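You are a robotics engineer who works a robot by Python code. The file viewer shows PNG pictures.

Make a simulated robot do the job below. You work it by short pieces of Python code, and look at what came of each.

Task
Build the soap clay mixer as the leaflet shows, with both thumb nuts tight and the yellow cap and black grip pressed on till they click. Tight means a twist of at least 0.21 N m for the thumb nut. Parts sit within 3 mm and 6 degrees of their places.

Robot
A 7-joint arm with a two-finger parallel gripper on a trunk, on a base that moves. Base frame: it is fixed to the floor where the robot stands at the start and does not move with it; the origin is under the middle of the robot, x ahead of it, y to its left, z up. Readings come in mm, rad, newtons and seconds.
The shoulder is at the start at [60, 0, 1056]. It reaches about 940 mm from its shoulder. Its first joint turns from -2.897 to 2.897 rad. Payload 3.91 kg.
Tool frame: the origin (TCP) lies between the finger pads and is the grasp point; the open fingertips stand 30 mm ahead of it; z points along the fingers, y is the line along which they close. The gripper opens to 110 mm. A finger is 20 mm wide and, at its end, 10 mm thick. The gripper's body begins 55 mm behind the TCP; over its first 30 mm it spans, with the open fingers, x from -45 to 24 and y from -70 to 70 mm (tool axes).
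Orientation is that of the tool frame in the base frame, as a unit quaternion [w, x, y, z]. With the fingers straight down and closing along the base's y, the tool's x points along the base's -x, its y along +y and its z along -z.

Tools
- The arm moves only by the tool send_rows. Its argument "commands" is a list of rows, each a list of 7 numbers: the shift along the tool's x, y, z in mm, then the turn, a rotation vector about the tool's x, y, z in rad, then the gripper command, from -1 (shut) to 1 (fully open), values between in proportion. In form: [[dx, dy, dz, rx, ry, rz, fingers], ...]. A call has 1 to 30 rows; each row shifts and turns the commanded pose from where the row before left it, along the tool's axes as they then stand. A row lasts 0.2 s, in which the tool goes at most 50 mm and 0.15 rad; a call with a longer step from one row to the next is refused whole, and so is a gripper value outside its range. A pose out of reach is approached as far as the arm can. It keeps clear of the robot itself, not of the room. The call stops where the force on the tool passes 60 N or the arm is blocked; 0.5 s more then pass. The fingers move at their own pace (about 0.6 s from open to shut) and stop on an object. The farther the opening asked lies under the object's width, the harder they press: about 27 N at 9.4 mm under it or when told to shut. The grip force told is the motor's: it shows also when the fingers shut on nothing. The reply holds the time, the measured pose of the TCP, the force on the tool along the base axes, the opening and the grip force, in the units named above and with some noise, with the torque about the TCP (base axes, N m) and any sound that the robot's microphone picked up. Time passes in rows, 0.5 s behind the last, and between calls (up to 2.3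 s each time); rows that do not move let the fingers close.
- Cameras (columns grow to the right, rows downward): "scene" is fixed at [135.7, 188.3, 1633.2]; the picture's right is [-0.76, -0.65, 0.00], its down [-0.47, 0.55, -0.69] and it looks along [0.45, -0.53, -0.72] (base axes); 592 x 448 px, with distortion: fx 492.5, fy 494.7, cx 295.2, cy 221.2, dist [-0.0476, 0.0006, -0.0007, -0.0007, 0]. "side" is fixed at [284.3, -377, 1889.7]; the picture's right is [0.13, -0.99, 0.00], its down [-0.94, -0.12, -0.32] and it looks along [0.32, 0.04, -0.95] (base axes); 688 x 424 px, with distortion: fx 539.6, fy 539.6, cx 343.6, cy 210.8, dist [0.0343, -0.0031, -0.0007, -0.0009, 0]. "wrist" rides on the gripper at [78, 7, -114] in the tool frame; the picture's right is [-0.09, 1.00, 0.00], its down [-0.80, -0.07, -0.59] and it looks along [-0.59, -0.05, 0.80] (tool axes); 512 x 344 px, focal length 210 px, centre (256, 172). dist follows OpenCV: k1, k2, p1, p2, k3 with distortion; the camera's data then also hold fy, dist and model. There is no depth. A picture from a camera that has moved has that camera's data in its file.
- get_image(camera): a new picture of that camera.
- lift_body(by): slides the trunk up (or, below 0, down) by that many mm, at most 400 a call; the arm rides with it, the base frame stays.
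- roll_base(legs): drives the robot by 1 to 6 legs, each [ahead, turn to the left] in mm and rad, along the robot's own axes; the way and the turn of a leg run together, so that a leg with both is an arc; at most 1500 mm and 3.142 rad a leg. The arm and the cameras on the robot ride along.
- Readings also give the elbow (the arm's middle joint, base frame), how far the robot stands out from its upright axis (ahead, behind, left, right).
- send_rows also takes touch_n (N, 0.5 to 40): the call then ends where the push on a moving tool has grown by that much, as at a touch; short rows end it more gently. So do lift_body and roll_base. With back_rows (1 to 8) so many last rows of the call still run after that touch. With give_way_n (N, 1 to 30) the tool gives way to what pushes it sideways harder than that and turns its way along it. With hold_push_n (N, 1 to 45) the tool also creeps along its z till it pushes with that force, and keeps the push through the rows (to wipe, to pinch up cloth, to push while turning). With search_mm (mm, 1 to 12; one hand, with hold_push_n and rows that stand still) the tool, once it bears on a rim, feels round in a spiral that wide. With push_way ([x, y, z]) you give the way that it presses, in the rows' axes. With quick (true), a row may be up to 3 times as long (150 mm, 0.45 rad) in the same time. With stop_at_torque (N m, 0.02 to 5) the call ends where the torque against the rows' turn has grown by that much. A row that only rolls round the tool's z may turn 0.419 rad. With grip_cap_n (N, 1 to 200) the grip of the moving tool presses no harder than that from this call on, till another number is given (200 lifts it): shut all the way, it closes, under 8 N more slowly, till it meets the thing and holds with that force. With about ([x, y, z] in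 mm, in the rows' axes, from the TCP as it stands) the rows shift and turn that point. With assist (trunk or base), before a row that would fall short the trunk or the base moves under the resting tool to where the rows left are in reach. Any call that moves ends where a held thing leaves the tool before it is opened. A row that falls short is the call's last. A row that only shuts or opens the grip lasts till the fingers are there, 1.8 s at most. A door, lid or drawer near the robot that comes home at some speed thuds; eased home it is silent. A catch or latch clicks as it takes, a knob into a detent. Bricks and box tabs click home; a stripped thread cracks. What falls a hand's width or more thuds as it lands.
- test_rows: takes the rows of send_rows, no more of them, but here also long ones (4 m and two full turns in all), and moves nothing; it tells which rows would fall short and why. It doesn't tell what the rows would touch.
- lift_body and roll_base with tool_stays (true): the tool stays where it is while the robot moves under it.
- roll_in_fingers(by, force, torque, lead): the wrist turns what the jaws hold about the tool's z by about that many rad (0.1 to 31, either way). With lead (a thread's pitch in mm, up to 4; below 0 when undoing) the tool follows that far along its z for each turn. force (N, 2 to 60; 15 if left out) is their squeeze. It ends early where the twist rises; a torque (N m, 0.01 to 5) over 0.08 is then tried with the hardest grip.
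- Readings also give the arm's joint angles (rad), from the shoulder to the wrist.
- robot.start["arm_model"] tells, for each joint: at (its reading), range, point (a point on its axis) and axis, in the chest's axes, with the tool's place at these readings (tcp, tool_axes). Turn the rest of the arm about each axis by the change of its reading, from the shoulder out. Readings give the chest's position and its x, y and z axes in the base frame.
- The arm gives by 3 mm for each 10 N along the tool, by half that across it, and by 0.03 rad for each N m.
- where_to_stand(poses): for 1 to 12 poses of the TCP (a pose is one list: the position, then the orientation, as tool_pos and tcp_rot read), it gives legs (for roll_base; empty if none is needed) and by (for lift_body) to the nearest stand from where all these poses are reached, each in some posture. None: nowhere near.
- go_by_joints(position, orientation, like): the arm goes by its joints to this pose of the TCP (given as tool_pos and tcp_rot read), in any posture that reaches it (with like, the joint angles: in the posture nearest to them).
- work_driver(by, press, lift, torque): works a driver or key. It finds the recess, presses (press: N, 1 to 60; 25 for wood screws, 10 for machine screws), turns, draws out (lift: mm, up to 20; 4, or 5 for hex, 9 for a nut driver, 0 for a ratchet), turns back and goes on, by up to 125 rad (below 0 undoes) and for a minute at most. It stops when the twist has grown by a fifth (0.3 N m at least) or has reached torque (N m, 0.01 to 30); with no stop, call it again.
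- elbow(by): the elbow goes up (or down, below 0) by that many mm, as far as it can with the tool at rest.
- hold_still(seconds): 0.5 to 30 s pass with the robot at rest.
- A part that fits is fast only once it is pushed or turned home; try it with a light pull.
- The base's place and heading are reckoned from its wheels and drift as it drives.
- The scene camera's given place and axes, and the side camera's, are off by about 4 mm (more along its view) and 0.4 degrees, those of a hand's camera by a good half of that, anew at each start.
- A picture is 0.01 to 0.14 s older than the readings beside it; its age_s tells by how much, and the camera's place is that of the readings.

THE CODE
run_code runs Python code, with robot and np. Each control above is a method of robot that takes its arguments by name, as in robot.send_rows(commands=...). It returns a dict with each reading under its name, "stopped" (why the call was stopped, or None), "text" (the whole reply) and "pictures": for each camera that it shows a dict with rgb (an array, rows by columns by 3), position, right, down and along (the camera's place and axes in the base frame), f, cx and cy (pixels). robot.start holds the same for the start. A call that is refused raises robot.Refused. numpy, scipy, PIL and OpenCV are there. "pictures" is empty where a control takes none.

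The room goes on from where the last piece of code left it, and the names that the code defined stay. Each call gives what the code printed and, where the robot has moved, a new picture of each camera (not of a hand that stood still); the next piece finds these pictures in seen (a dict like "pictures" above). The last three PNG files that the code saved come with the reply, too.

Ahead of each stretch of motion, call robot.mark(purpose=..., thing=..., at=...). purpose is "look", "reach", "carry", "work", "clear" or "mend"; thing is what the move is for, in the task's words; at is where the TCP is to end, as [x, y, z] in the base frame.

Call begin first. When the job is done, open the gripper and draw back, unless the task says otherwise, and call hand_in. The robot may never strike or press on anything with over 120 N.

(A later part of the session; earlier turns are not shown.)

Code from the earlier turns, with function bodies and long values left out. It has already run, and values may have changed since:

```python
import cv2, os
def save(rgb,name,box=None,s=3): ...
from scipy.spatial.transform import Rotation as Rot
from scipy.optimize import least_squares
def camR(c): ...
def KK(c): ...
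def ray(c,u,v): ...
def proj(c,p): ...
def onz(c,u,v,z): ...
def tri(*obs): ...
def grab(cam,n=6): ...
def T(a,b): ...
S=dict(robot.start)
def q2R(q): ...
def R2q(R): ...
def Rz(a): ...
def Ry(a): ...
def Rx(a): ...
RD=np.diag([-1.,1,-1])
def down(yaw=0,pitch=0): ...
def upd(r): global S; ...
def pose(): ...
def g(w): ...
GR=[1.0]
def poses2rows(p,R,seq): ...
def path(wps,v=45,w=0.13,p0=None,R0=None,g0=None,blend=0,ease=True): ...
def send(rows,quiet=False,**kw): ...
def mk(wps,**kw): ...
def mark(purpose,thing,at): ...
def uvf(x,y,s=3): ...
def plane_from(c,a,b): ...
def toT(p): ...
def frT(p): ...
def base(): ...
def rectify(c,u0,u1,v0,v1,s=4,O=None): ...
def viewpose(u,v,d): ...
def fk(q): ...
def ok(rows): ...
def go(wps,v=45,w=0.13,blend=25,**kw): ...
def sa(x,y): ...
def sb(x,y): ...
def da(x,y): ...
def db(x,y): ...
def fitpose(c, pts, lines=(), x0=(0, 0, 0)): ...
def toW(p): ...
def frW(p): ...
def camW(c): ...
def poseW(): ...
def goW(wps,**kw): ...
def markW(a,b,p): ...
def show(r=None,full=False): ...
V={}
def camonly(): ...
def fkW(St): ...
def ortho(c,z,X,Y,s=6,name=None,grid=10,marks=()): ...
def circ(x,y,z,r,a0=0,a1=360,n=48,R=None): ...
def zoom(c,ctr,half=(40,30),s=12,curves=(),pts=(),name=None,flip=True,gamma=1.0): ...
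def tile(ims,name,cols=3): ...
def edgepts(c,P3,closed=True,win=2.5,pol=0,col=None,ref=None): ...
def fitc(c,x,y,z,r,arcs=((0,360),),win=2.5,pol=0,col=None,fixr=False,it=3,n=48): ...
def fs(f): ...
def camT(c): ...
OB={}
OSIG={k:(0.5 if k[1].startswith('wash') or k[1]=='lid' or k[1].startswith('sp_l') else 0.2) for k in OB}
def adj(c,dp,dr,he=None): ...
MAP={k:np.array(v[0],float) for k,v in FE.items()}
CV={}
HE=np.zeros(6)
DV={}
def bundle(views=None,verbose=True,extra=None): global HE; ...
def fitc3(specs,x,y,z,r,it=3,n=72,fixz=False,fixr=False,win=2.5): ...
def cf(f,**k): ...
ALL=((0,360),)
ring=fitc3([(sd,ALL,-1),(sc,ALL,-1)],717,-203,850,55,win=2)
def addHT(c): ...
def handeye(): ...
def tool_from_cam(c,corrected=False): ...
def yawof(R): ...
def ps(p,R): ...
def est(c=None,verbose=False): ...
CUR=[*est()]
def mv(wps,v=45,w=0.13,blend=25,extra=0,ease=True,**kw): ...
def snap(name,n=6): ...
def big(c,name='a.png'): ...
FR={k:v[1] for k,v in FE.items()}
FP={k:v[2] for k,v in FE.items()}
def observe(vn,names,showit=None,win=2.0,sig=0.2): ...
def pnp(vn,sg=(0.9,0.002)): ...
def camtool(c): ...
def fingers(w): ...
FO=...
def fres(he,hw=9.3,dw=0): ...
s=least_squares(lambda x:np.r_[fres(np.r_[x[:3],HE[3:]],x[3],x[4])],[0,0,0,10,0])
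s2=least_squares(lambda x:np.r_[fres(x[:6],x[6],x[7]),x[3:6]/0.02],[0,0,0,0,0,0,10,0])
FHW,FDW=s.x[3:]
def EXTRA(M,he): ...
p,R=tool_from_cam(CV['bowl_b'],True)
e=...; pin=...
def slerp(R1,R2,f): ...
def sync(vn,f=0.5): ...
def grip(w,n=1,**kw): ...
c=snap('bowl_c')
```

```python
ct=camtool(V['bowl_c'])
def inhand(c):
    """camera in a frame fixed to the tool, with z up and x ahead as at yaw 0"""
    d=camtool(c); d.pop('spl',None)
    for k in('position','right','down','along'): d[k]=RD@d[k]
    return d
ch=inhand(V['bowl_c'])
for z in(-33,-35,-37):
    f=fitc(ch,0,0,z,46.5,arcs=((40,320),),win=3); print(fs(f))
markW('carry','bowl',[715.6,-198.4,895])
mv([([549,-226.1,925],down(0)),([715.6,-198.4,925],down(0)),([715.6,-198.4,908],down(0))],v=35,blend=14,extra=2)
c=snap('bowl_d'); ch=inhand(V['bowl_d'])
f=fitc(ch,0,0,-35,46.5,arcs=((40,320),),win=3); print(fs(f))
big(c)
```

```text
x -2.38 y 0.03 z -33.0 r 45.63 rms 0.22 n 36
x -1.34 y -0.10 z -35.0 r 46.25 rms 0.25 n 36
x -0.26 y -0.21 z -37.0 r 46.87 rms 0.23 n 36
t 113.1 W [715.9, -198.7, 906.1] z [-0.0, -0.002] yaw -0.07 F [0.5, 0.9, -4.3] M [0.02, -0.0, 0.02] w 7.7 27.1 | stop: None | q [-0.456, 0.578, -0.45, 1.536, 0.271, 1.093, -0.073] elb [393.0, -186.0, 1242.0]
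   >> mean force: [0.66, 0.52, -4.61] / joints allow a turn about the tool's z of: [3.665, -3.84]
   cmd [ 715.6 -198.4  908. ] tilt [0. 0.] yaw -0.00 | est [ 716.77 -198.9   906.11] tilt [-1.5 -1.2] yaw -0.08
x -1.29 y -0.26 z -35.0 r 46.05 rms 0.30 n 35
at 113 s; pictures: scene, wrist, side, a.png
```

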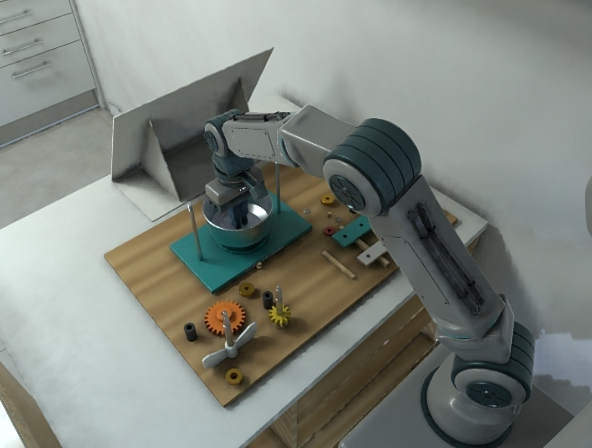

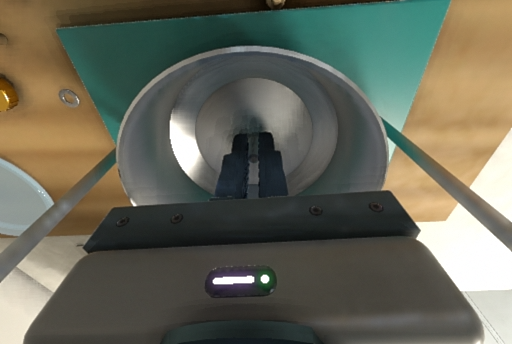

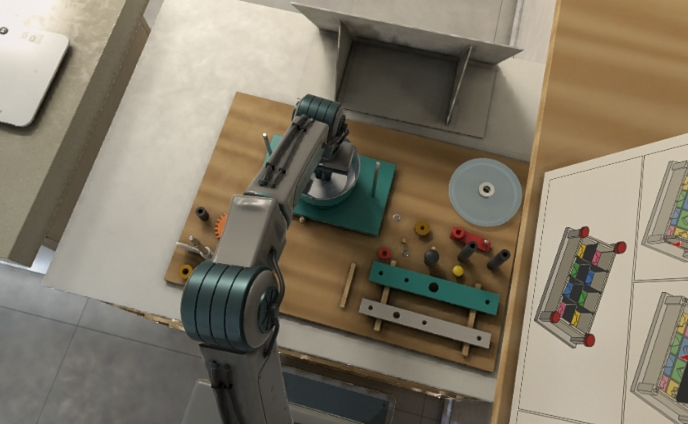

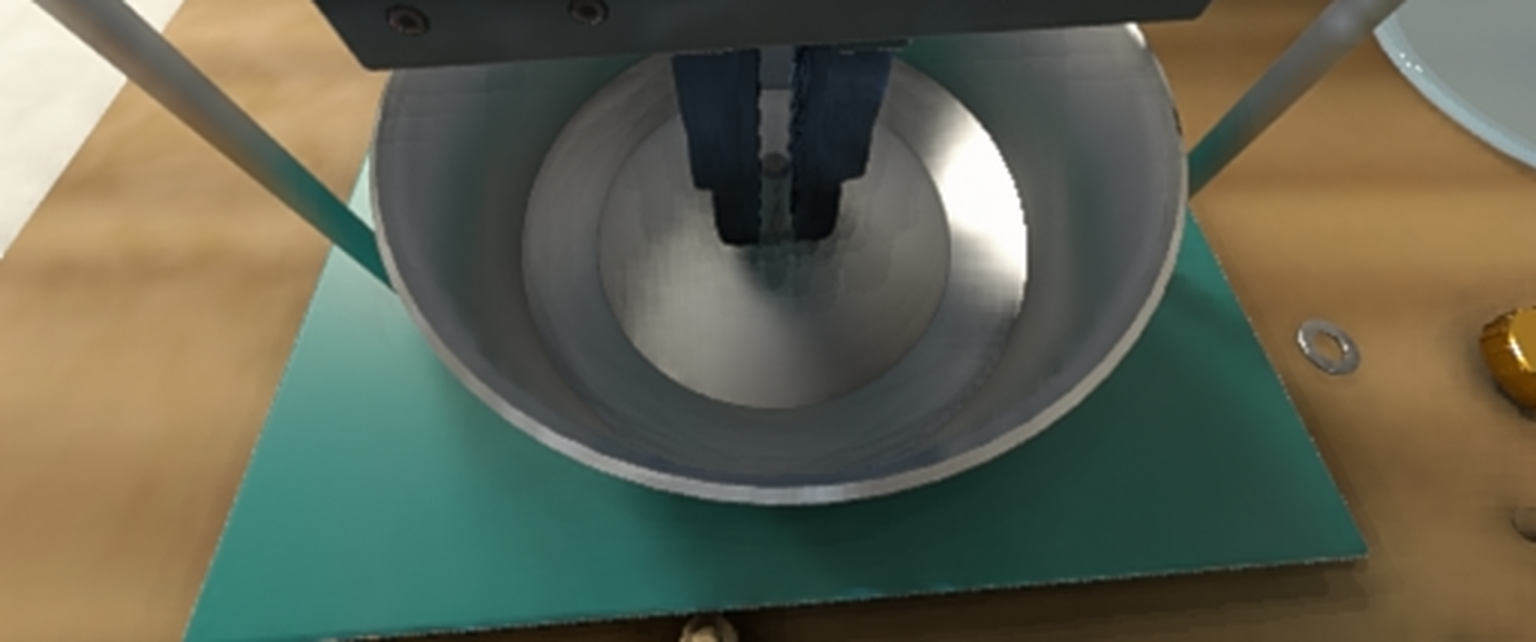

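```python
def sil(c,x,y,r,z0,z1,n=20,tilt=(0,0)):
    zs=np.linspace(z0,z1,n); ax=np.c_[x+tilt[0]*(zs-z0),y+tilt[1]*(zs-z0),zs]
    d=ax[:,:2]-c['position'][:2]; D=np.linalg.norm(d,axis=1)[:,None]; d/=D; nn=np.c_[-d[:,1],d[:,0]]
    out=[]
    for s in(1,-1):
        o=-d*r*r/D+s*nn*r*np.sqrt(np.maximum(1-r*r/D/D,0)); out.append(ax+np.c_[o,np.zeros(n)])
    return ax,out
def siledges(c,x,y,r,z0,z1,n=20,win=2.5,pol=0,col=None,tilt=(0,0),sides=(0,1)):
    ax,out=sil(c,x,y,r,z0,z1,n,tilt); D=[]
    for i in sides:
        e,nr,st,gd=edgepts(c,out[i],closed=False,win=win,pol=pol,col=col,ref=proj(c,ax)); D.append((i,e,nr,gd))
    return D
def silres(c,D,x,y,r,z0,z1,n=20,tilt=(0,0)):
    ax,out=sil(c,x,y,r,z0,z1,n,tilt)
    return np.concatenate([((proj(c,out[i])-e)*nr).sum(1)[gd] for i,e,nr,gd in D])
def fitpost(c,x,y,r,z0,z1,win=3,n=24,fixr=False,**kw):
    """one view: shift across the line of sight, and radius"""
    for k in range(3):
        D=siledges(c,x,y,r,z0,z1,n,win if k==0 else 1.5,**kw); d=np.array([x,y])-c['position'][:2]; d/=np.linalg.norm(d); nn=np.array([-d[1],d[0]])
        s=least_squares(lambda p:silres(c,D,x+nn[0]*p[0],y+nn[1]*p[0],r if fixr else p[1],z0,z1,n),[0,r],loss='cauchy',f_scale=.25)
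        x+=nn[0]*s.x[0]; y+=nn[1]*s.x[0]; r=r if fixr else s.x[1]
    return dict(x=x,y=y,z=z0,r=r,nn=nn,rms=float(np.median(np.abs(s.fun))*1.48),n=len(s.fun),cv=sil(c,x,y,r,z0,z1,n)[1])
c=CV['bowl_d']; ims=[]
PL=MAP['postL']; PR=MAP['postR']
fl=fitpost(c,PL[0],PL[1],4,885,950); fr=fitpost(c,PR[0],PR[1],4,890,950); print(fs(fl),fs(fr))
Aa=np.array([fl['nn'],fr['nn']]); d=np.linalg.solve(Aa,[fl['nn']@([fl['x'],fl['y']]-PL[:2]),fr['nn']@([fr['x'],fr['y']]-PR[:2])]); print('posts seen shifted by',d)
p,R=tool_from_cam(c,True); print(ps(p,R)); ctr=(PL[:2]+PR[:2])/2+d; print('centre',ctr,'bowl foot',p+R@RD@[-0.9,-0.2,-49])
tile([zoom(c,(445,170),(66,66),5,fl['cv']),zoom(c,(66,200),(66,66),5,fr['cv'])],'a.png')
```

```text
x 717.86 y -94.12 z 885.0 r 3.86 rms 0.08 n 48 x 712.62 y -303.93 z 890.0 r 3.91 rms 0.18 n 47
posts seen shifted by [-1.28  -1.218]
[ 717.35 -199.16  906.45] tilt [-1.2 -1.4] yaw -0.11
centre [ 714.762 -199.827] bowl foot [ 716.388 -199.43   857.447]
at 113 s; pictures: a.png
```

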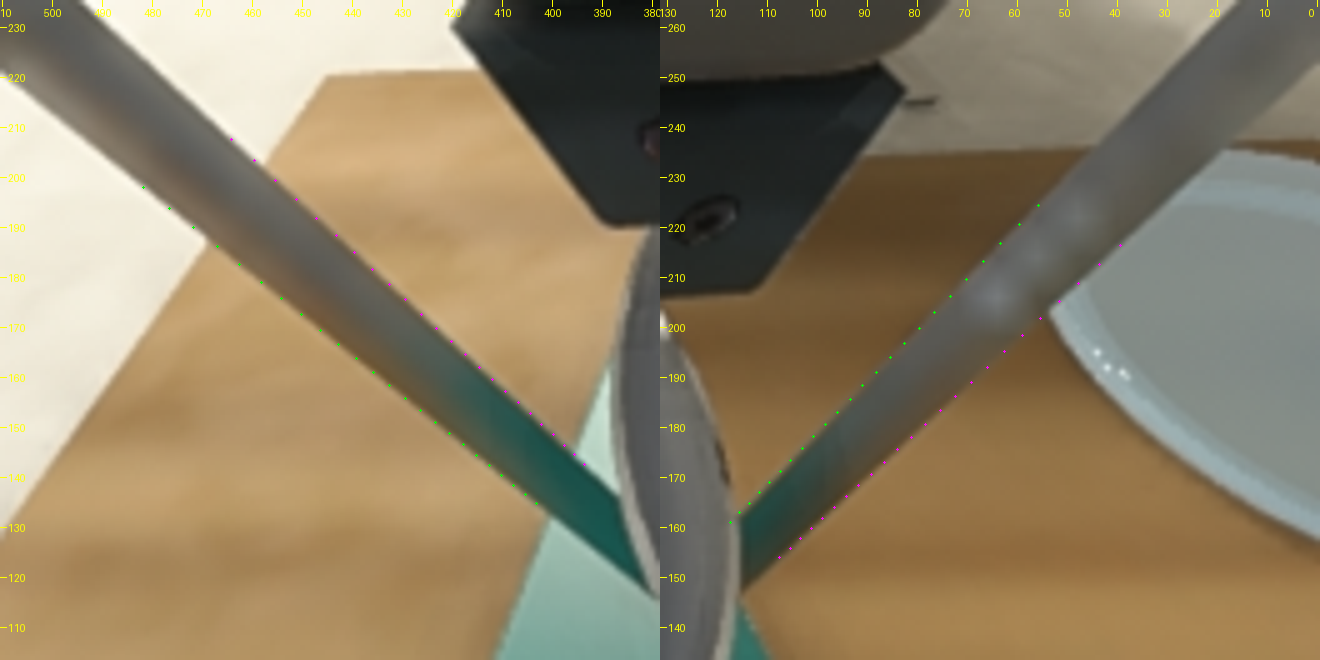

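```python
def fitline(c,A,B,n=30,win=3,pol=0,col=None,side=None):
    """edge between A and B in their z plane; returns two points on it"""
    A=np.array(A,float);B=np.array(B,float)
    for k in range(3):
        P3=A+(B-A)*np.linspace(0,1,n)[:,None]; d=(B-A)/np.linalg.norm(B-A); nn=np.array([-d[1],d[0],0])
        e,nr,st,gd=edgepts(c,P3,closed=False,win=win if k==0 else 1.5,pol=pol,col=col,ref=proj(c,P3-nn*5))
        t=np.linspace(0,1,n)[:,None]
        s=least_squares(lambda p:((proj(c,P3+nn*(p[0]*(1-t)+p[1]*t))-e)*nr).sum(1)[gd],[0,0],loss='cauchy',f_scale=.25)
        A=A+nn*s.x[0];B=B+nn*s.x[1]
    return dict(A=A,B=B,ang=np.degrees(np.arctan2(*(B-A)[1::-1])),rms=float(np.median(np.abs(s.fun))*1.48),n=int(gd.sum()),cv=A+(B-A)*np.linspace(0,1,n)[:,None])
ZB=845
A=onz(c,*uvf(1360,551+390),ZB); B=onz(c,*uvf(500,625+390),ZB)
l=fitline(c,A,B,col=(1,-1,-1)); print(l['A'],l['B'],l['ang']-90,l['rms'],l['n'])
l2=fitline(c,onz(c,*uvf(1360,545+390),ZB),onz(c,*uvf(1205,230+390),ZB),col=(-1,1,1)); print(l2['A'],l2['B'],l2['ang'],l2['rms'])
l3=fitline(c,onz(c,*uvf(190,630+390),ZB),onz(c,*uvf(325,265+390),ZB),col=(1,-1,-1)); print(l3['A'],l3['B'],l3['ang'],l3['rms'])
def basectr(fl,fr,yaw):
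    u=Rz(yaw)[:2,1]*105
    return np.linalg.solve(np.array([fl['nn'],fr['nn']]),[fl['nn']@([fl['x'],fl['y']]-u),fr['nn']@([fr['x'],fr['y']]+u)])
print(basectr(fl,fr,l['ang']-90))
```

```text
[ 631.874 -328.699  845.   ] [ 636.528 -131.659  845.   ] -1.35289686955565 0.1536331253941898 30
[ 634.317 -331.351  845.   ] [ 715.871 -333.417  845.   ] -1.4509981090068873 0.32875423057482445
[642.293 -63.218 845.   ] [727.473 -66.002 845.   ] -1.8717042572295017 0.16759868554100027
[ 715.273 -199.227]
at 113 s; pictures: none, as the robot has not moved
```

```python
def rel(d,v=20,**kw):
    return mv([(CUR[0]+np.array(d,float),CUR[1])],v=v,**kw)
def sink(dz,touch=4,step=3,lat=None,**kw):
    """optional small side shift first, then straight down till touch"""
    wps=[]; p=CUR[0].copy(); seq=[]
    if lat is not None:
        p=p+[lat[0],lat[1],lat[2] if len(lat)>2 else 0]; seq.append((p.copy(),CUR[1],GR[0]))
    n=int(np.ceil(dz/step))
    for i in range(n): p=p+[0,0,-dz/n]; seq.append((p.copy(),CUR[1],GR[0]))
    r=send(poses2rows(CUR[0],CUR[1],seq),touch_n=touch,**kw); e=est()
    if r['stopped']: CUR[:]=e
    else: CUR[:]=seq[-1][:2]
    print('   cmd',ps(*seq[-1][:2]),'| est',ps(*e)); return r
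markW('carry','bowl',[715.3,-199,894])
sink(17,touch=6,step=2.5,lat=(-1.1,0.2))
c=snap('bowl_e'); big(c)
```

```text
t 115.0 W [716.2, -198.0, 894.3] z [-0.002, -0.002] yaw -0.07 F [0.3, -0.3, 1.3] M [0.06, 0.12, 0.0] w 7.7 26.7 | stop: None | q [-0.454, 0.588, -0.443, 1.559, 0.276, 1.059, -0.077] elb [393.0, -181.0, 1236.0]
   >> joints allow a turn about the tool's z of: [3.665, -3.84]
   cmd [ 714.5 -198.2  891. ] tilt [0. 0.] yaw -0.00 | est [ 715.45 -197.89  893.86] tilt [-1.7 -0.9] yaw -0.02
at 115 s; pictures: scene, wrist, side, a.png
```

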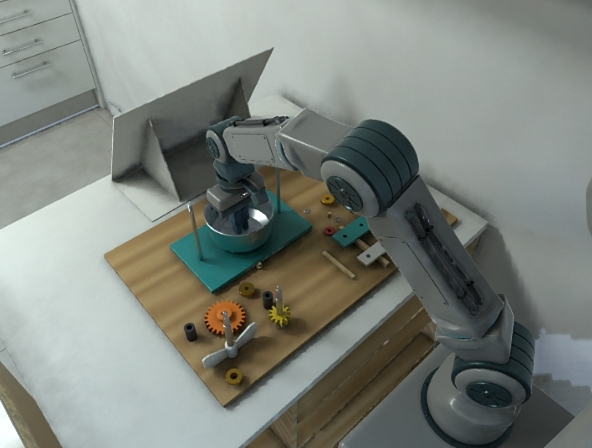

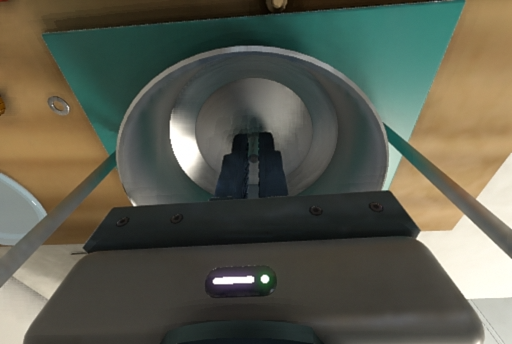

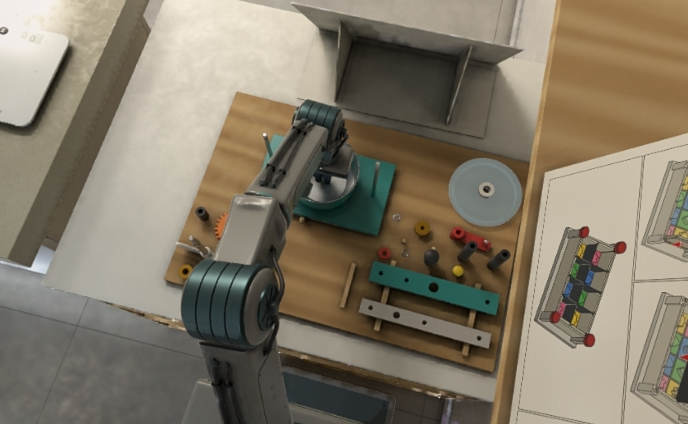

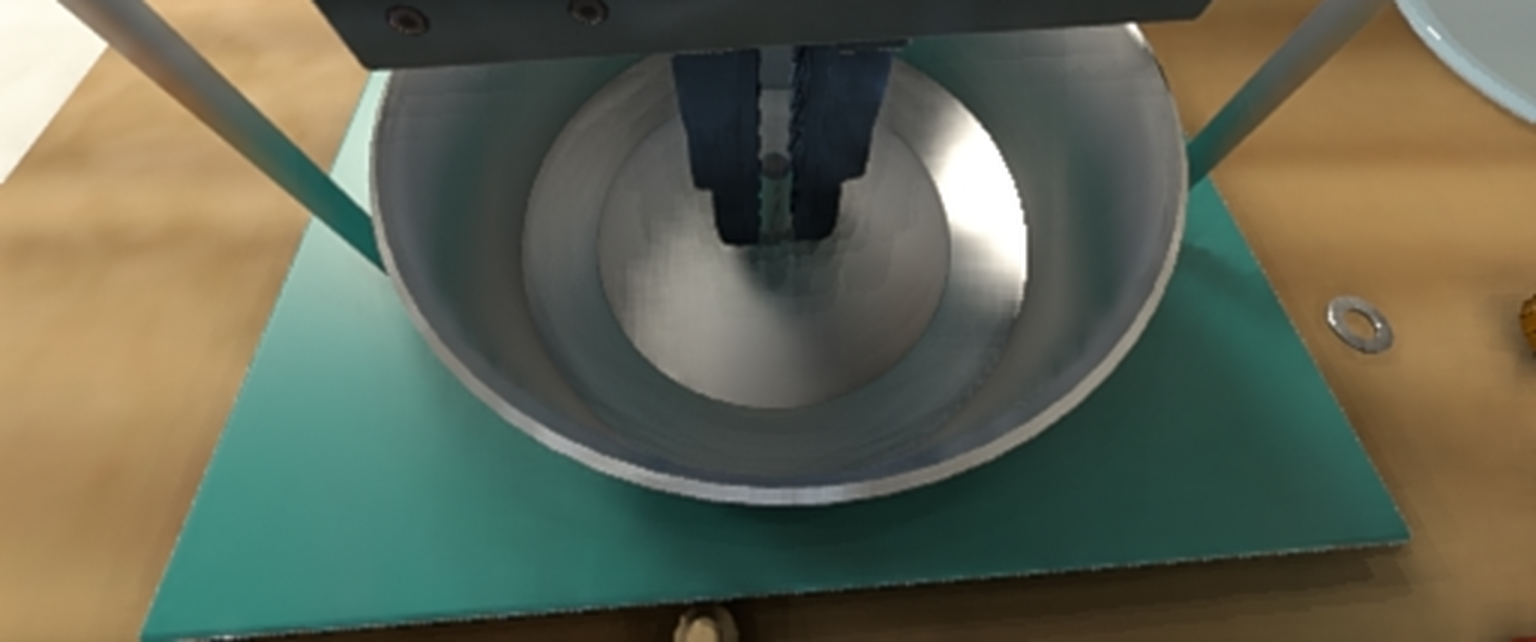

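```python
markW('clear','bowl',[715,-199,985])
CUR[:]=est()
grip(34,2)
mv([([712,-201,975],down(0),g(36))],v=40)
c=snap('bowl_f'); big(c)
print(sorted(os.listdir('pics'))[:40],len(os.listdir('pics')))
```

```text
t 116.7 W [716.4, -197.8, 894.2] z [-0.002, -0.002] yaw -0.07 F [0.1, -0.4, -0.4] M [-0.01, -0.05, 0.0] w 34.6 0.0 | stop: None | q [-0.456, 0.588, -0.443, 1.559, 0.276, 1.059, -0.075] elb [393.0, -181.0, 1236.0]
   >> mean force: [-0.07, -0.03, -0.52] / joints allow a turn about the tool's z of: [3.665, -3.84]
t 117.9 W [712.3, -202.0, 971.3] z [-0.002, -0.002] yaw -0.07 F [0.7, 0.4, -0.4] M [0.0, 0.0, -0.03] w 35.6 0.0 | stop: None | q [-0.457, 0.503, -0.459, 1.456, 0.227, 1.236, -0.044] elb [368.0, -197.0, 1258.0]
   >> joints allow a turn about the tool's z of: [3.665, -3.316]
   cmd [ 712. -201.  975.] tilt [-0.  0.] yaw -0.00 | est [ 712.04 -201.26  971.35] tilt [-1.2 -1.5] yaw -0.08
['000_scene.json', '000_scene.png', '000_side.json', '000_side.png', '000_wrist.json', '000_wrist.png', '001_scene.json', '001_scene.png', '001_side.json', '001_side.png', '001_wrist.json', '001_wrist.png', '002_scene.json', '002_scene.png', '003_scene.json', '003_scene.png', '004_scene.json', '004_scene.png', '005_scene.json', '005_scene.png', '006_scene.json', '006_scene.png', '007_scene.json', '007_scene.png', '008_side.json', '008_side.png', '009_side.json', '009_side.png', '010_side.json', '010_side.png', '011_side.json', '011_side.png', '012_side.json', '012_side.png', '013_side.json', '013_side.png', '014_wrist.json', '014_wrist.png', '015_wrist.json', '015_wrist.png'] 408
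at 118 s; pictures: scene, wrist, side, a.png
```

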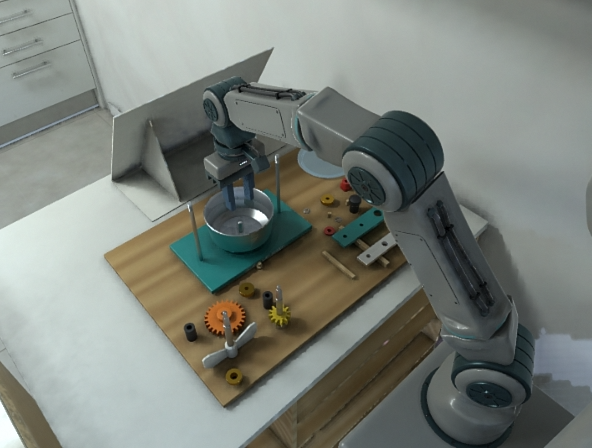

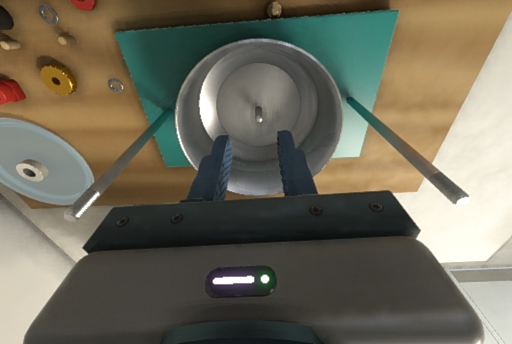

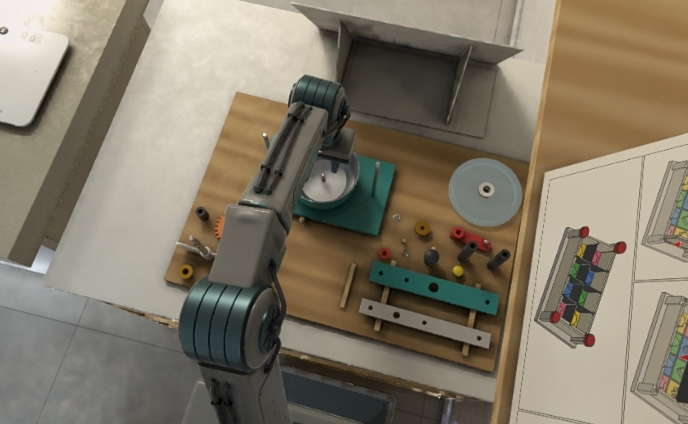

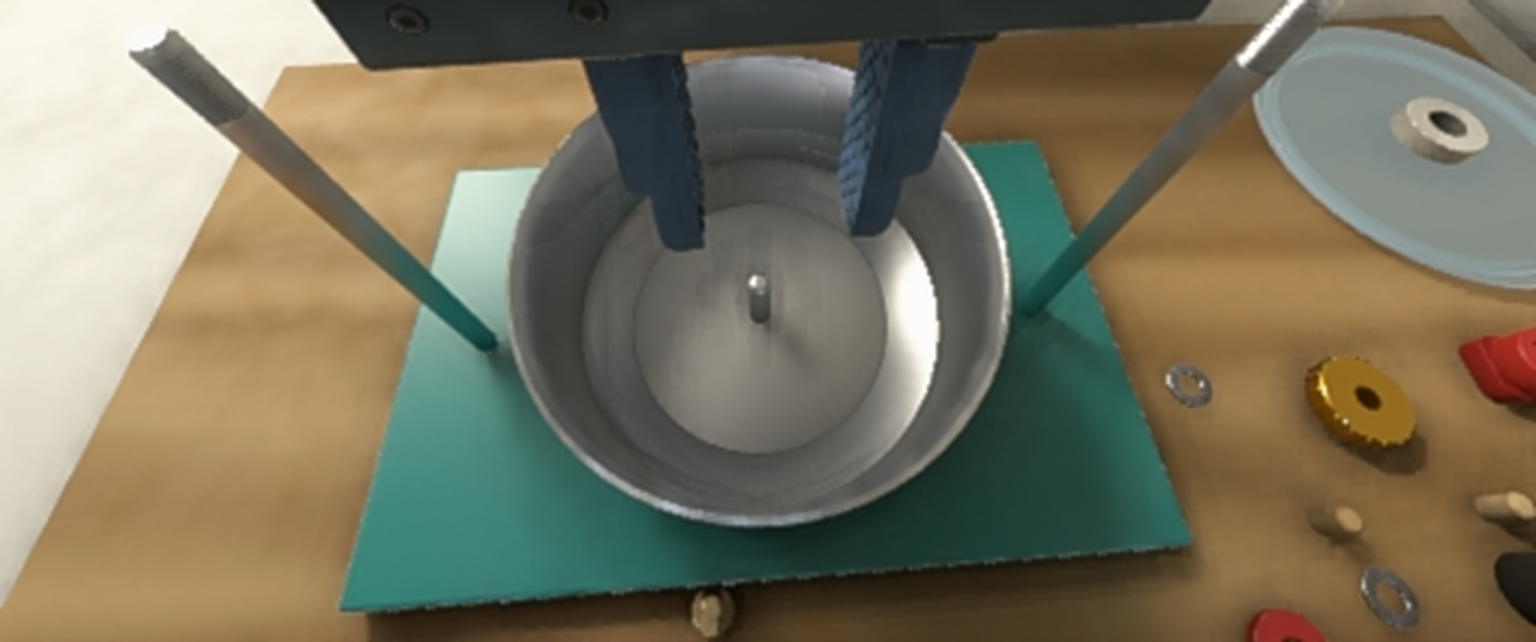

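```python
upd(robot.hold_still(seconds=0.5)); show(); print(S['chest position'],S['trunk travel left (down, up)']); est(verbose=True)
for n in V:
    if 'S' in V[n]: print(n,V[n]['S']['chest position'],V[n]['S']['t'])
import json; print(open('pics/000_wrist.json').read())
c=CV['bowl_f']
MAP['floor2']=np.array([715,-198.7,859.]); FR['floor2']=46.4; FP['floor2']=0
observe('bowl_f',['nut2','wash1','wash2','lid'],'a.png',win=3)
f=fitc(c,715,-198.7,858.5,46.4,arcs=((50,310),),win=3); print(fs(f))
fl=fitpost(c,717.8,-94.2,4,870,980); fr=fitpost(c,712.7,-304,4,870,980); print(fs(fl),fs(fr))
l=fitline(c,onz(c,*uvf(1185,546+390),ZB),onz(c,*uvf(350,609+390),ZB),col=(1,-1,-1)); print(l['A'],l['B'],l['ang']-90,l['rms'],l['n'])
print(basectr(fl,fr,l['ang']-90))
```

```text
t 118.4 W [712.5, -201.6, 970.9] z [-0.002, -0.002] yaw -0.07 F [-0.4, -0.1, 0.0] M [-0.01, 0.01, 0.04] w 35.6 0.0 | stop: None | q [-0.457, 0.504, -0.457, 1.456, 0.227, 1.236, -0.044] elb [368.0, -197.0, 1258.0]
   >> mean force: [-0.13, 0.1, -0.19]
[392.8, -345.8, 940.7] [-386.0, 224.0]
   read [ 712.5  -201.62  970.9 ] tilt [-2.1 -1.9] yaw -0.07
   fk [ 711.79 -200.94  971.23] tilt [-1.9 -0.7] yaw 0.04
   cam [ 712.14 -199.75  970.54] tilt [-0.9 -1. ] yaw -0.09
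w9 [392.8, -345.8, 940.9] 103.5
bowl_a [392.7, -345.9, 940.9] 105.3
bowl_b [392.8, -345.8, 940.9] 108.9
bowl_c [392.8, -345.8, 940.9] 111.0
bowl_d [393.0, -345.7, 940.7] 113.1
bowl_e [392.7, -345.8, 940.8] 115.0
bowl_f [392.9, -345.8, 940.7] 117.9
{"position": [115.1, -393.1, 1293.4], "right": [0.0876, 0.9961, -0.0004], "down": [0.8001, -0.0701, 0.5958], "along": [0.5935, -0.0524, -0.8032], "f": 209.8, "cx": 256.0, "cy": 172.0, "age_s": 0.045}
x 713.42 y -196.60 z 858.5 r 45.76 rms 0.28 n 31
x 716.49 y -93.04 z 870.0 r 3.77 rms 0.15 n 48 x 713.83 y -303.21 z 870.0 r 3.82 rms 0.13 n 48
[ 631.93  -325.107  845.   ] [637.812 -65.034 845.   ] -1.295649169706735 0.1517548795637742 29
[ 715.162 -196.789]
at 118 s; pictures: scene, wrist, side, a.png
```

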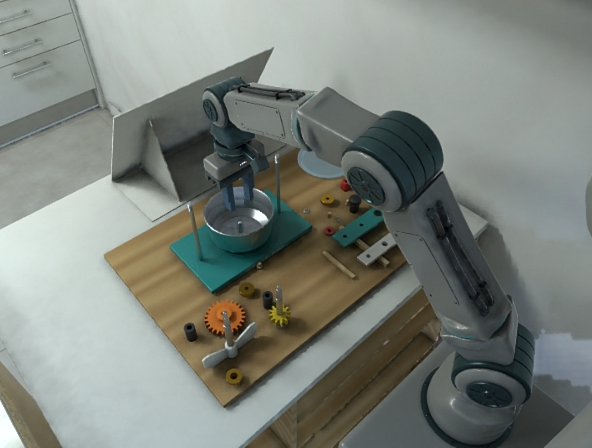

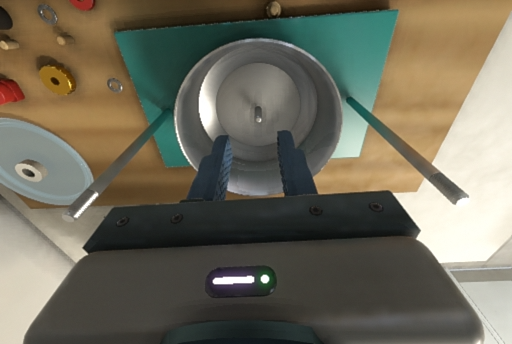

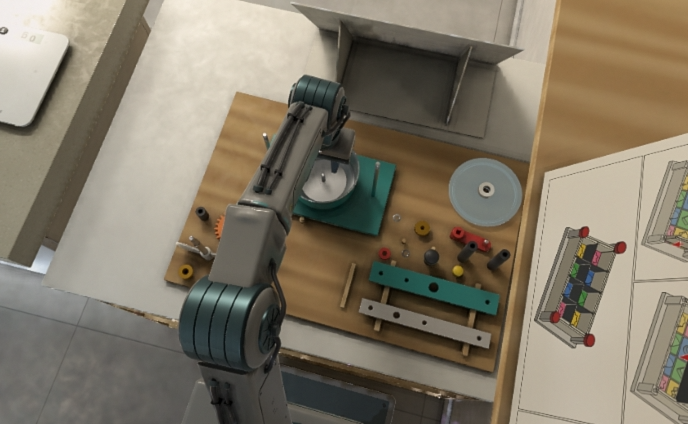

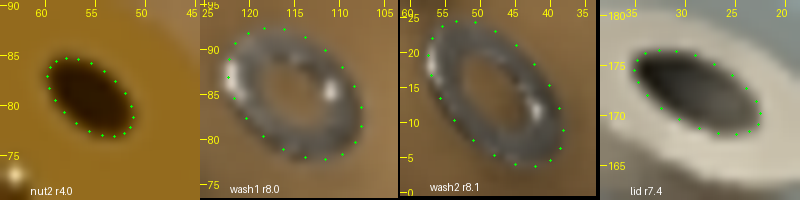

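```python
MAP['base']=np.array([715.3,-198.6,845.]); MAP['basep']=np.array([-1.35,135.,80.])
def bpt(M,x,y,z): return M['base']+Rz(M['basep'][0])@np.array([x,y,z],float)
def LN(M,k):
    _,L,D=M['basep']
    return {'pL':(bpt(M,0,105,10),bpt(M,0,105,150)),'pR':(bpt(M,0,-105,10),bpt(M,0,-105,150)),
      'eN':(bpt(M,-D,-L,0),bpt(M,-D,L,0)),'eF':(bpt(M,D,-L,0),bpt(M,D,L,0)),'eL':(bpt(M,-D,L,0),bpt(M,D,L,0)),'eR':(bpt(M,-D,-L,0),bpt(M,D,-L,0))}[k]
LOB={}
def lres(c,M,k,ob):
    A,B=LN(M,k); n=np.cross(A-c['position'],B-c['position']); n/=np.linalg.norm(n)
    return (np.array(ob['rays'])@camR(c)@n)*c['f']/ob['sig']
def addline(vn,k,t0,t1,sig=None,win=3,r=3.9,col=None,pol=0):
    """posts: t0,t1 are heights; edges: fractions along the edge"""
    c=CV[vn]; A,B=LN(MAP,k)
    if k[0]=='p':
        zm=(t0+t1)/2; pts=[]
        for a,b in((t0,zm),(zm,t1)):
            f=fitpost(c,A[0],A[1],r,a,b,win=win,n=14,pol=pol); pts.append([f['x'],f['y'],(a+b)/2])
        cv=np.concatenate(fitpost(c,A[0],A[1],r,t0,t1,win=win,pol=pol)['cv']); sig=sig or 0.15
    else:
        f=fitline(c,A+(B-A)*t0,A+(B-A)*t1,win=win,col=col or ((1,-1,-1) if k in('eN','eL') else (-1,1,1))); pts=[f['A'],f['B']]; cv=f['cv']; sig=sig or 0.4
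    d=(np.array(pts)-c['position'])@camR(c).T
    LOB[(vn,k)]=dict(rays=d/d[:,2:],sig=sig,cv=cv)
    return cv
def rob(e): return np.sign(e)*np.sqrt(8*np.log1p(e*e/8))
def bundle(views=None,verbose=True,extra=None):
    global HE
    from scipy.sparse import lil_matrix
    extra=extra or EXTRA
    views=views or sorted({v for v,k in OB}|{v for v,k in LOB}); ks=sorted({k for v,k in OB if v in views})
    ks=[k for k in ks if sum((v,k) in OB for v in views)>=2]
    byv={v:[k for k in ks if (v,k) in OB] for v in views}; ks+=['base','basep']
    x0=np.r_[HE,np.concatenate([DV.get(v,np.zeros(6)) for v in views]),np.concatenate([MAP[k] for k in ks])]
    nv=len(views); ki={k:i for i,k in enumerate(ks)}
    def vres(v,he,d,M):
        c=adj(V[v],d[:3],d[3:],None if v[:2] in('sc','sd') else he)
        sg=(10,0.02) if v[:2] in('sc','sd') else (3,0.005) if v=='w8' else (0.8,0.0015)
        res=[d[:3]/sg[0],d[3:]/sg[1]]
        if byv[v]:
            res.append(rob(((proj(c,[M[k] for k in byv[v]])-np.array([OB[(v,k)] for k in byv[v]]))/np.array([OSIG.get((v,k),0.2) for k in byv[v]])[:,None]).ravel()))
        for (vv,k),ob in LOB.items():
            if vv==v: res.append(rob(lres(c,M,k,ob)))
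        return np.concatenate(res)
    def gres(x,M): return np.r_[x[:3]/2.0,x[3:6]/0.005,extra(M,x[:6])]
    def getM(x): X=x[6+6*nv:].reshape(-1,3); return {k:X[ki[k]] for k in ks}
    def f(x):
        M=getM(x); return np.concatenate([gres(x,M)]+[vres(v,x[:6],x[6+6*i:12+6*i],M) for i,v in enumerate(views)])
    xs=np.r_[[1]*3,[.003]*3,([1]*3+[.003]*3)*nv,np.ones(3*len(ks))]
    def jac(x):
        M=getM(x); g0=gres(x,M); r0=[vres(v,x[:6],x[6+6*i:12+6*i],M) for i,v in enumerate(views)]; off=np.cumsum([len(g0)]+[len(r) for r in r0])
        J=np.zeros((off[-1],len(x)))
        for j in range(len(x)):
            h=xs[j]*1e-4; x2=x.copy(); x2[j]+=h; M2=getM(x2)
            if j<6: vs=range(nv)
            elif j<6+6*nv: vs=[(j-6)//6]
            else:
                k=ks[(j-6-6*nv)//3]; vs=[i for i,v in enumerate(views) if k in byv[v] or (k in('base','basep') and any(vv==v for vv,_ in LOB))]
            if j<6 or j>=6+6*nv: J[:off[0],j]=(gres(x2,M2)-g0)/h
            for i in vs: J[off[i]:off[i+1],j]=(vres(views[i],x2[:6],x2[6+6*i:12+6*i],M2)-r0[i])/h
        return J
    s=least_squares(f,x0,jac=jac,x_scale=xs,max_nfev=25); x=s.x; HE=x[:6]
    for i,v in enumerate(views): DV[v]=x[6+6*i:12+6*i]; CV[v]=adj(V[v],DV[v][:3],DV[v][3:],None if v[:2] in('sc','sd') else HE)
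    MAP.update(getM(x))
    if verbose:
        print('HE',HE[:3],HE[3:]*1000,'base',MAP['base'],MAP['basep'])
        for v in views:
            e={k:np.linalg.norm(proj(CV[v],MAP[k])[0]-OB[(v,k)]) for k in byv[v]}
            e.update({k:np.abs(lres(CV[v],MAP,k,ob)).max()*ob['sig'] for (vv,k),ob in LOB.items() if vv==v})
            print(v,DV[v][:3].round(2),(DV[v][3:]*1000).round(1),'n',len(e),'rms %.2f'%np.sqrt(np.mean(np.square(list(e.values()) or [0]))),{k:round(float(a),1) for k,a in e.items() if a>0.6})
def pnp(vn,sg=(0.8,0.0015)):
    ks=[k for v,k in OB if v==vn]; ls=[(k,ob) for (v,k),ob in LOB.items() if v==vn]
    def f(d):
        c=adj(V[vn],d[:3],d[3:],HE); res=[d[:3]/sg[0],d[3:]/sg[1]]
        if ks: res.append(rob(((proj(c,[MAP[k] for k in ks])-[OB[(vn,k)] for k in ks])/np.array([OSIG[(vn,k)] for k in ks])[:,None]).ravel()))
        return np.concatenate(res+[rob(lres(c,MAP,k,ob)) for k,ob in ls])
    d=least_squares(f,np.zeros(6),x_scale=[1]*3+[.003]*3).x; DV[vn]=d; c=CV[vn]=adj(V[vn],d[:3],d[3:],HE)
    print(vn,'dv',d[:3].round(2),(d[3:]*1000).round(1),{k:round(float(np.linalg.norm(proj(c,MAP[k])[0]-OB[(vn,k)])),2) for k in ks},{k:round(float(np.abs(lres(c,MAP,k,ob)).max()*ob['sig']),2) for k,ob in ls})
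    return c
todo={'bowl_d':[('pL',885,950),('pR',890,950),('eN',.02,.7),('eR',.03,.45),('eL',.05,.5)],
'bowl_e':[('pL',885,945),('pR',890,945),('eN',.02,.8),('eR',.03,.5),('eL',.05,.5)],
'bowl_f':[('pL',860,985),('pR',860,985),('eN',.02,.97),('eR',.03,.55),('eL',.03,.55),('eF',.02,.08)],
'w9':[('pL',880,985),('pR',880,985),('eF',.12,.9),('eR',.05,.95),('eL',.05,.6)],
'w8':[('pR',880,985),('eF',.15,.85),('eR',.05,.95),('eL',.05,.9)],
'bowl_a':[('eL',.05,.6)],
'sc0':[('pL',900,990),('pR',900,990),('eF',.05,.75),('eR',.3,.95)],
'sd0':[('eF',.05,.95),('eR',.05,.95),('eL',.05,.6)]}
ims=[]
for vn,L in todo.items():
    cvs=[addline(vn,*a) for a in L]; c=CV[vn]
    ims.append(zoom(c,(256,130),(256,130),2,cvs) if vn[:2] not in('sc','sd') else zoom(c,MAP['base'],(128,65),4,cvs,flip=False))
tile(ims,'a.png',2)
for vn in('bowl_d','bowl_e'): observe(vn,['wash1'],win=3)
for vn in('bowl_d','bowl_e','bowl_f'): OSIG[(vn,'wash1')]=0.3
OSIG[('bowl_f','wash2')]=0.4; OSIG[('bowl_f','lid')]=0.5
observe('bowl_c',['tealL','tealP','greyL','sp_s2','wash2'],'b.png',win=3)
bundle()
```

```text
HE [ 1.801 -1.779 -0.43 ] [-3.305 -0.226 -4.093] base [ 715.167 -198.811  844.034] [ -1.271 134.624  80.054]
bowl_a [0.53 0.86 0.52] [ 0.6 -0.9  0.6] n 18 rms 0.26 {'wash1': 0.8}
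bowl_b [ 0.07 -0.7   0.28] [-1.  -0.  -0.2] n 10 rms 0.30 {'wash2': 0.9}
bowl_c [0.32 0.18 0.62] [-0.5 -0.8  0.2] n 5 rms 0.35 {'wash2': 0.8}
bowl_d [ 0.03  0.8  -0.19] [ 0.7 -0.6  1.1] n 6 rms 0.13 {}
bowl_e [ 0.44 -0.54 -1.45] [ 0.2 -0.1 -1.1] n 6 rms 0.17 {}
bowl_f [ 0.05 -1.26  0.86] [-1.3  0.  -0. ] n 10 rms 0.12 {}
sc0 [-2.35  1.71 -2.82] [-0.9  1.  -0.5] n 25 rms 0.47 {'sp_l1': 0.8, 'wash1': 1.2, 'wash2': 1.1, 'pR': 1.4}
sd0 [ 2.31  2.45 -6.82] [-0.7  3.3  4.7] n 27 rms 0.22 {'wash2': 0.8}
w8 [-2.08  0.77 -0.9 ] [ 1.   2.1 -1. ] n 18 rms 0.44 {'postR': 1.0, 'wash2': 1.4}
w9 [-1.28  0.58 -0.51] [0.4 1.5 0.4] n 11 rms 0.40 {'wash1': 0.9, 'wash2': 0.8}
at 118 s; pictures: b.png
```

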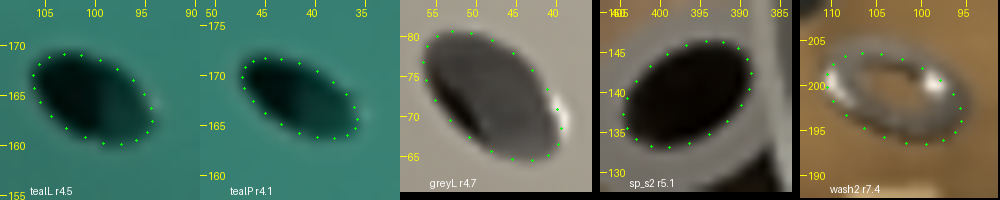

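```python
for k,v in MAP.items(): print(k,v.round(2),end='; ')
f=fitc3([(CV['bowl_e'],((50,310),),0),(CV['bowl_f'],((50,310),),0)],715,-198.8,858,46.4); print('\nfloor',fs(f))
f=fitc3([(CV['bowl_a'],ALL,0),(CV['bowl_b'],((50,310),),0),(CV['sd0'],ALL,0)],548.6,-226.3,844,46.4); print('floor0',fs(f))
for vn in('bowl_c','bowl_d','bowl_e','bowl_f'): print(vn,ps(*tool_from_cam(CV[vn],True)))
def fixedcam(cam,n=4):
    c=grab(cam,n); d=dict(CV['sc0' if cam=='scene' else 'sd0']); d.pop('spl',None); d['rgb']=c['rgb']; return d
sc=fixedcam('scene'); sd=fixedcam('side')
p,R=tool_from_cam(CV['bowl_f'],True)
def box(x0,x1,y0,y1,z0,z1,n=12):
    L=[];t=np.linspace(0,1,n)[:,None]
    C=[np.array([x,y,z],float) for x in(x0,x1) for y in(y0,y1) for z in(z0,z1)]
    for i in range(8):
        for j in range(i+1,8):
            if (C[i]!=C[j]).sum()==1: L.append(C[i]+(C[j]-C[i])*t)
    return np.concatenate(L)
T_=lambda L:L@R.T+p
tile([zoom(sc,p+[0,0,80],(55,75),7,[T_(box(-45,24,-70,70,-85,-55)),T_(box(65,95,-10,25,-140,-105))],flip=False),zoom(sd,p+[0,0,80],(55,75),7,[T_(box(-45,24,-70,70,-85,-55)),T_(box(65,95,-10,25,-140,-105))],flip=False)],'a.png')
fl=sorted(x for x in os.listdir('pics') if x.endswith('scene.png')); print(fl)
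```

```text
tealL [ 557.61 -355.77  850.73]; tealP [ 556.42 -406.73  850.72]; tealC [ 555.21 -460.74  850.72]; tealR [ 552.64 -565.7   850.73]; greyL [ 487.15 -351.5   850.62]; greyP [ 486.01 -402.39  850.62]; greyC [ 484.68 -456.41  850.61]; greyR [ 481.91 -561.3   850.63]; red [ 602.06 -353.62  835.54]; wash1 [ 682.24 -362.52  831.19]; wash2 [ 613.15 -395.67  831.19]; nut1 [ 598.12 -116.99  844.68]; nut2 [ 669.65 -416.14  844.67]; sp_s1 [588.42  21.86 864.87]; sp_s2 [ 546.17 -127.76  864.87]; sp_l1 [ 631.82 -506.32  924.87]; sp_l2 [ 630.54 -566.8   924.87]; gear [577.41 -46.48 852.38]; bush [468.29  15.88 847.32]; lid [ 780.04 -526.46  851.77]; floor [ 548.64 -226.65  844.79]; ring [ 715.82 -198.63  850.48]; postL [ 717.6   -94.1  1007.45]; postR [ 713.9  -303.12 1007.45]; floor2 [ 715.  -198.7  859. ]; base [ 715.17 -198.81  844.03]; basep [ -1.27 134.62  80.05]; 
floor x 715.70 y -198.73 z 855.2 r 47.05 rms 0.34 n 102
floor0 x 548.82 y -226.67 z 844.8 r 46.53 rms 0.29 n 194
bowl_c [ 549.54 -226.77  879.19] tilt [-0.7 -1.3] yaw -0.03
bowl_d [ 717.62 -198.68  906.26] tilt [-0.7 -0.8] yaw -0.06
bowl_e [ 715.55 -198.19  892.95] tilt [-1.4 -0.3] yaw -0.02
bowl_f [ 711.96 -201.61  971.82] tilt [-1.  -2.7] yaw -0.10
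['000_scene.png', '001_scene.png', '002_scene.png', '003_scene.png', '004_scene.png', '005_scene.png', '006_scene.png', '007_scene.png', '021_scene.png', '027_scene.png', '033_scene.png', '038_scene.png', '043_scene.png', '048_scene.png', '057_scene.png', '065_scene.png', '073_scene.png', '076_scene.png', '078_scene.png', '088_scene.png', '094_scene.png', '099_scene.png', '113_scene.png', '128_scene.png', '138_scene.png', '151_scene.png', '163_scene.png', '173_scene.png', '182_scene.png', '194_scene.png', '197_scene.png', '198_scene.png', '199_scene.png', '200_scene.png', '201_scene.png']
at 118 s; pictures: a.png
```

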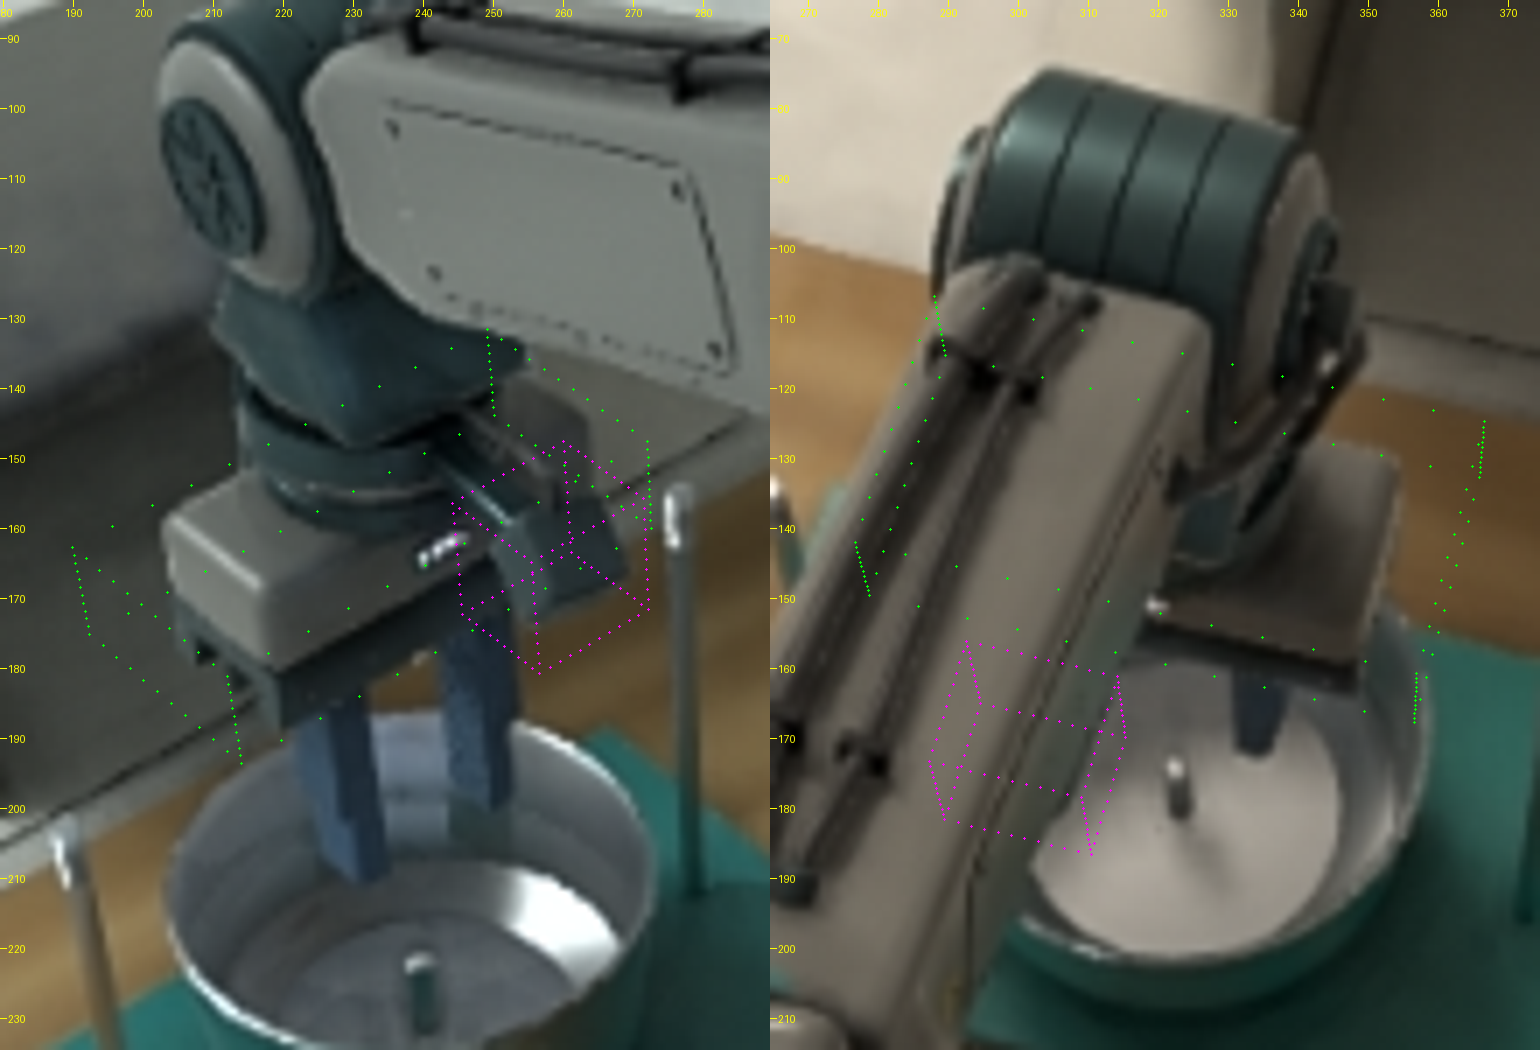

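```python
sync('bowl_f',0.5)
tp=[602.1,-353.6,884]
markW('reach','red ring',[602.1,-353.6,861])
mv([([640,-285,965],down(0),g(36)),([602.1,-353.6,925],down(0),g(36)),(tp,down(0),g(36))],v=40,blend=20,extra=1)
c=snap('red_a'); big(c)
observe('red_a',['tealL','tealP','tealC','red','wash2'],'b.png',win=3); pnp('red_a')
```

```text
sync [ 711.96 -201.61  971.82] tilt [-1.  -2.7] yaw -0.10
t 120.3 W [602.6, -353.6, 882.8] z [-0.004, 0.0] yaw -0.19 F [1.0, -0.1, 0.1] M [0.01, -0.01, 0.01] w 35.6 0.0 | stop: None | q [-0.269, 0.354, -0.531, 1.977, 0.232, 0.869, -0.401] elb [329.0, -244.0, 1286.0]
   >> joints allow a turn about the tool's z of: [4.189, -3.84]
   cmd [ 602.1 -353.6  884. ] tilt [0. 0.] yaw -0.00 | est [ 602.59 -354.23  882.54] tilt [-1.4 -0.4] yaw -0.13
red_a dv [0.33 0.21 1.03] [-0.1 -0.7 -0.5] {'tealL': 0.09, 'tealP': 0.1, 'tealC': 0.05, 'red': 0.3, 'wash2': 0.4} {}
at 120 s; pictures: scene, wrist, side, a.png, b.png
```

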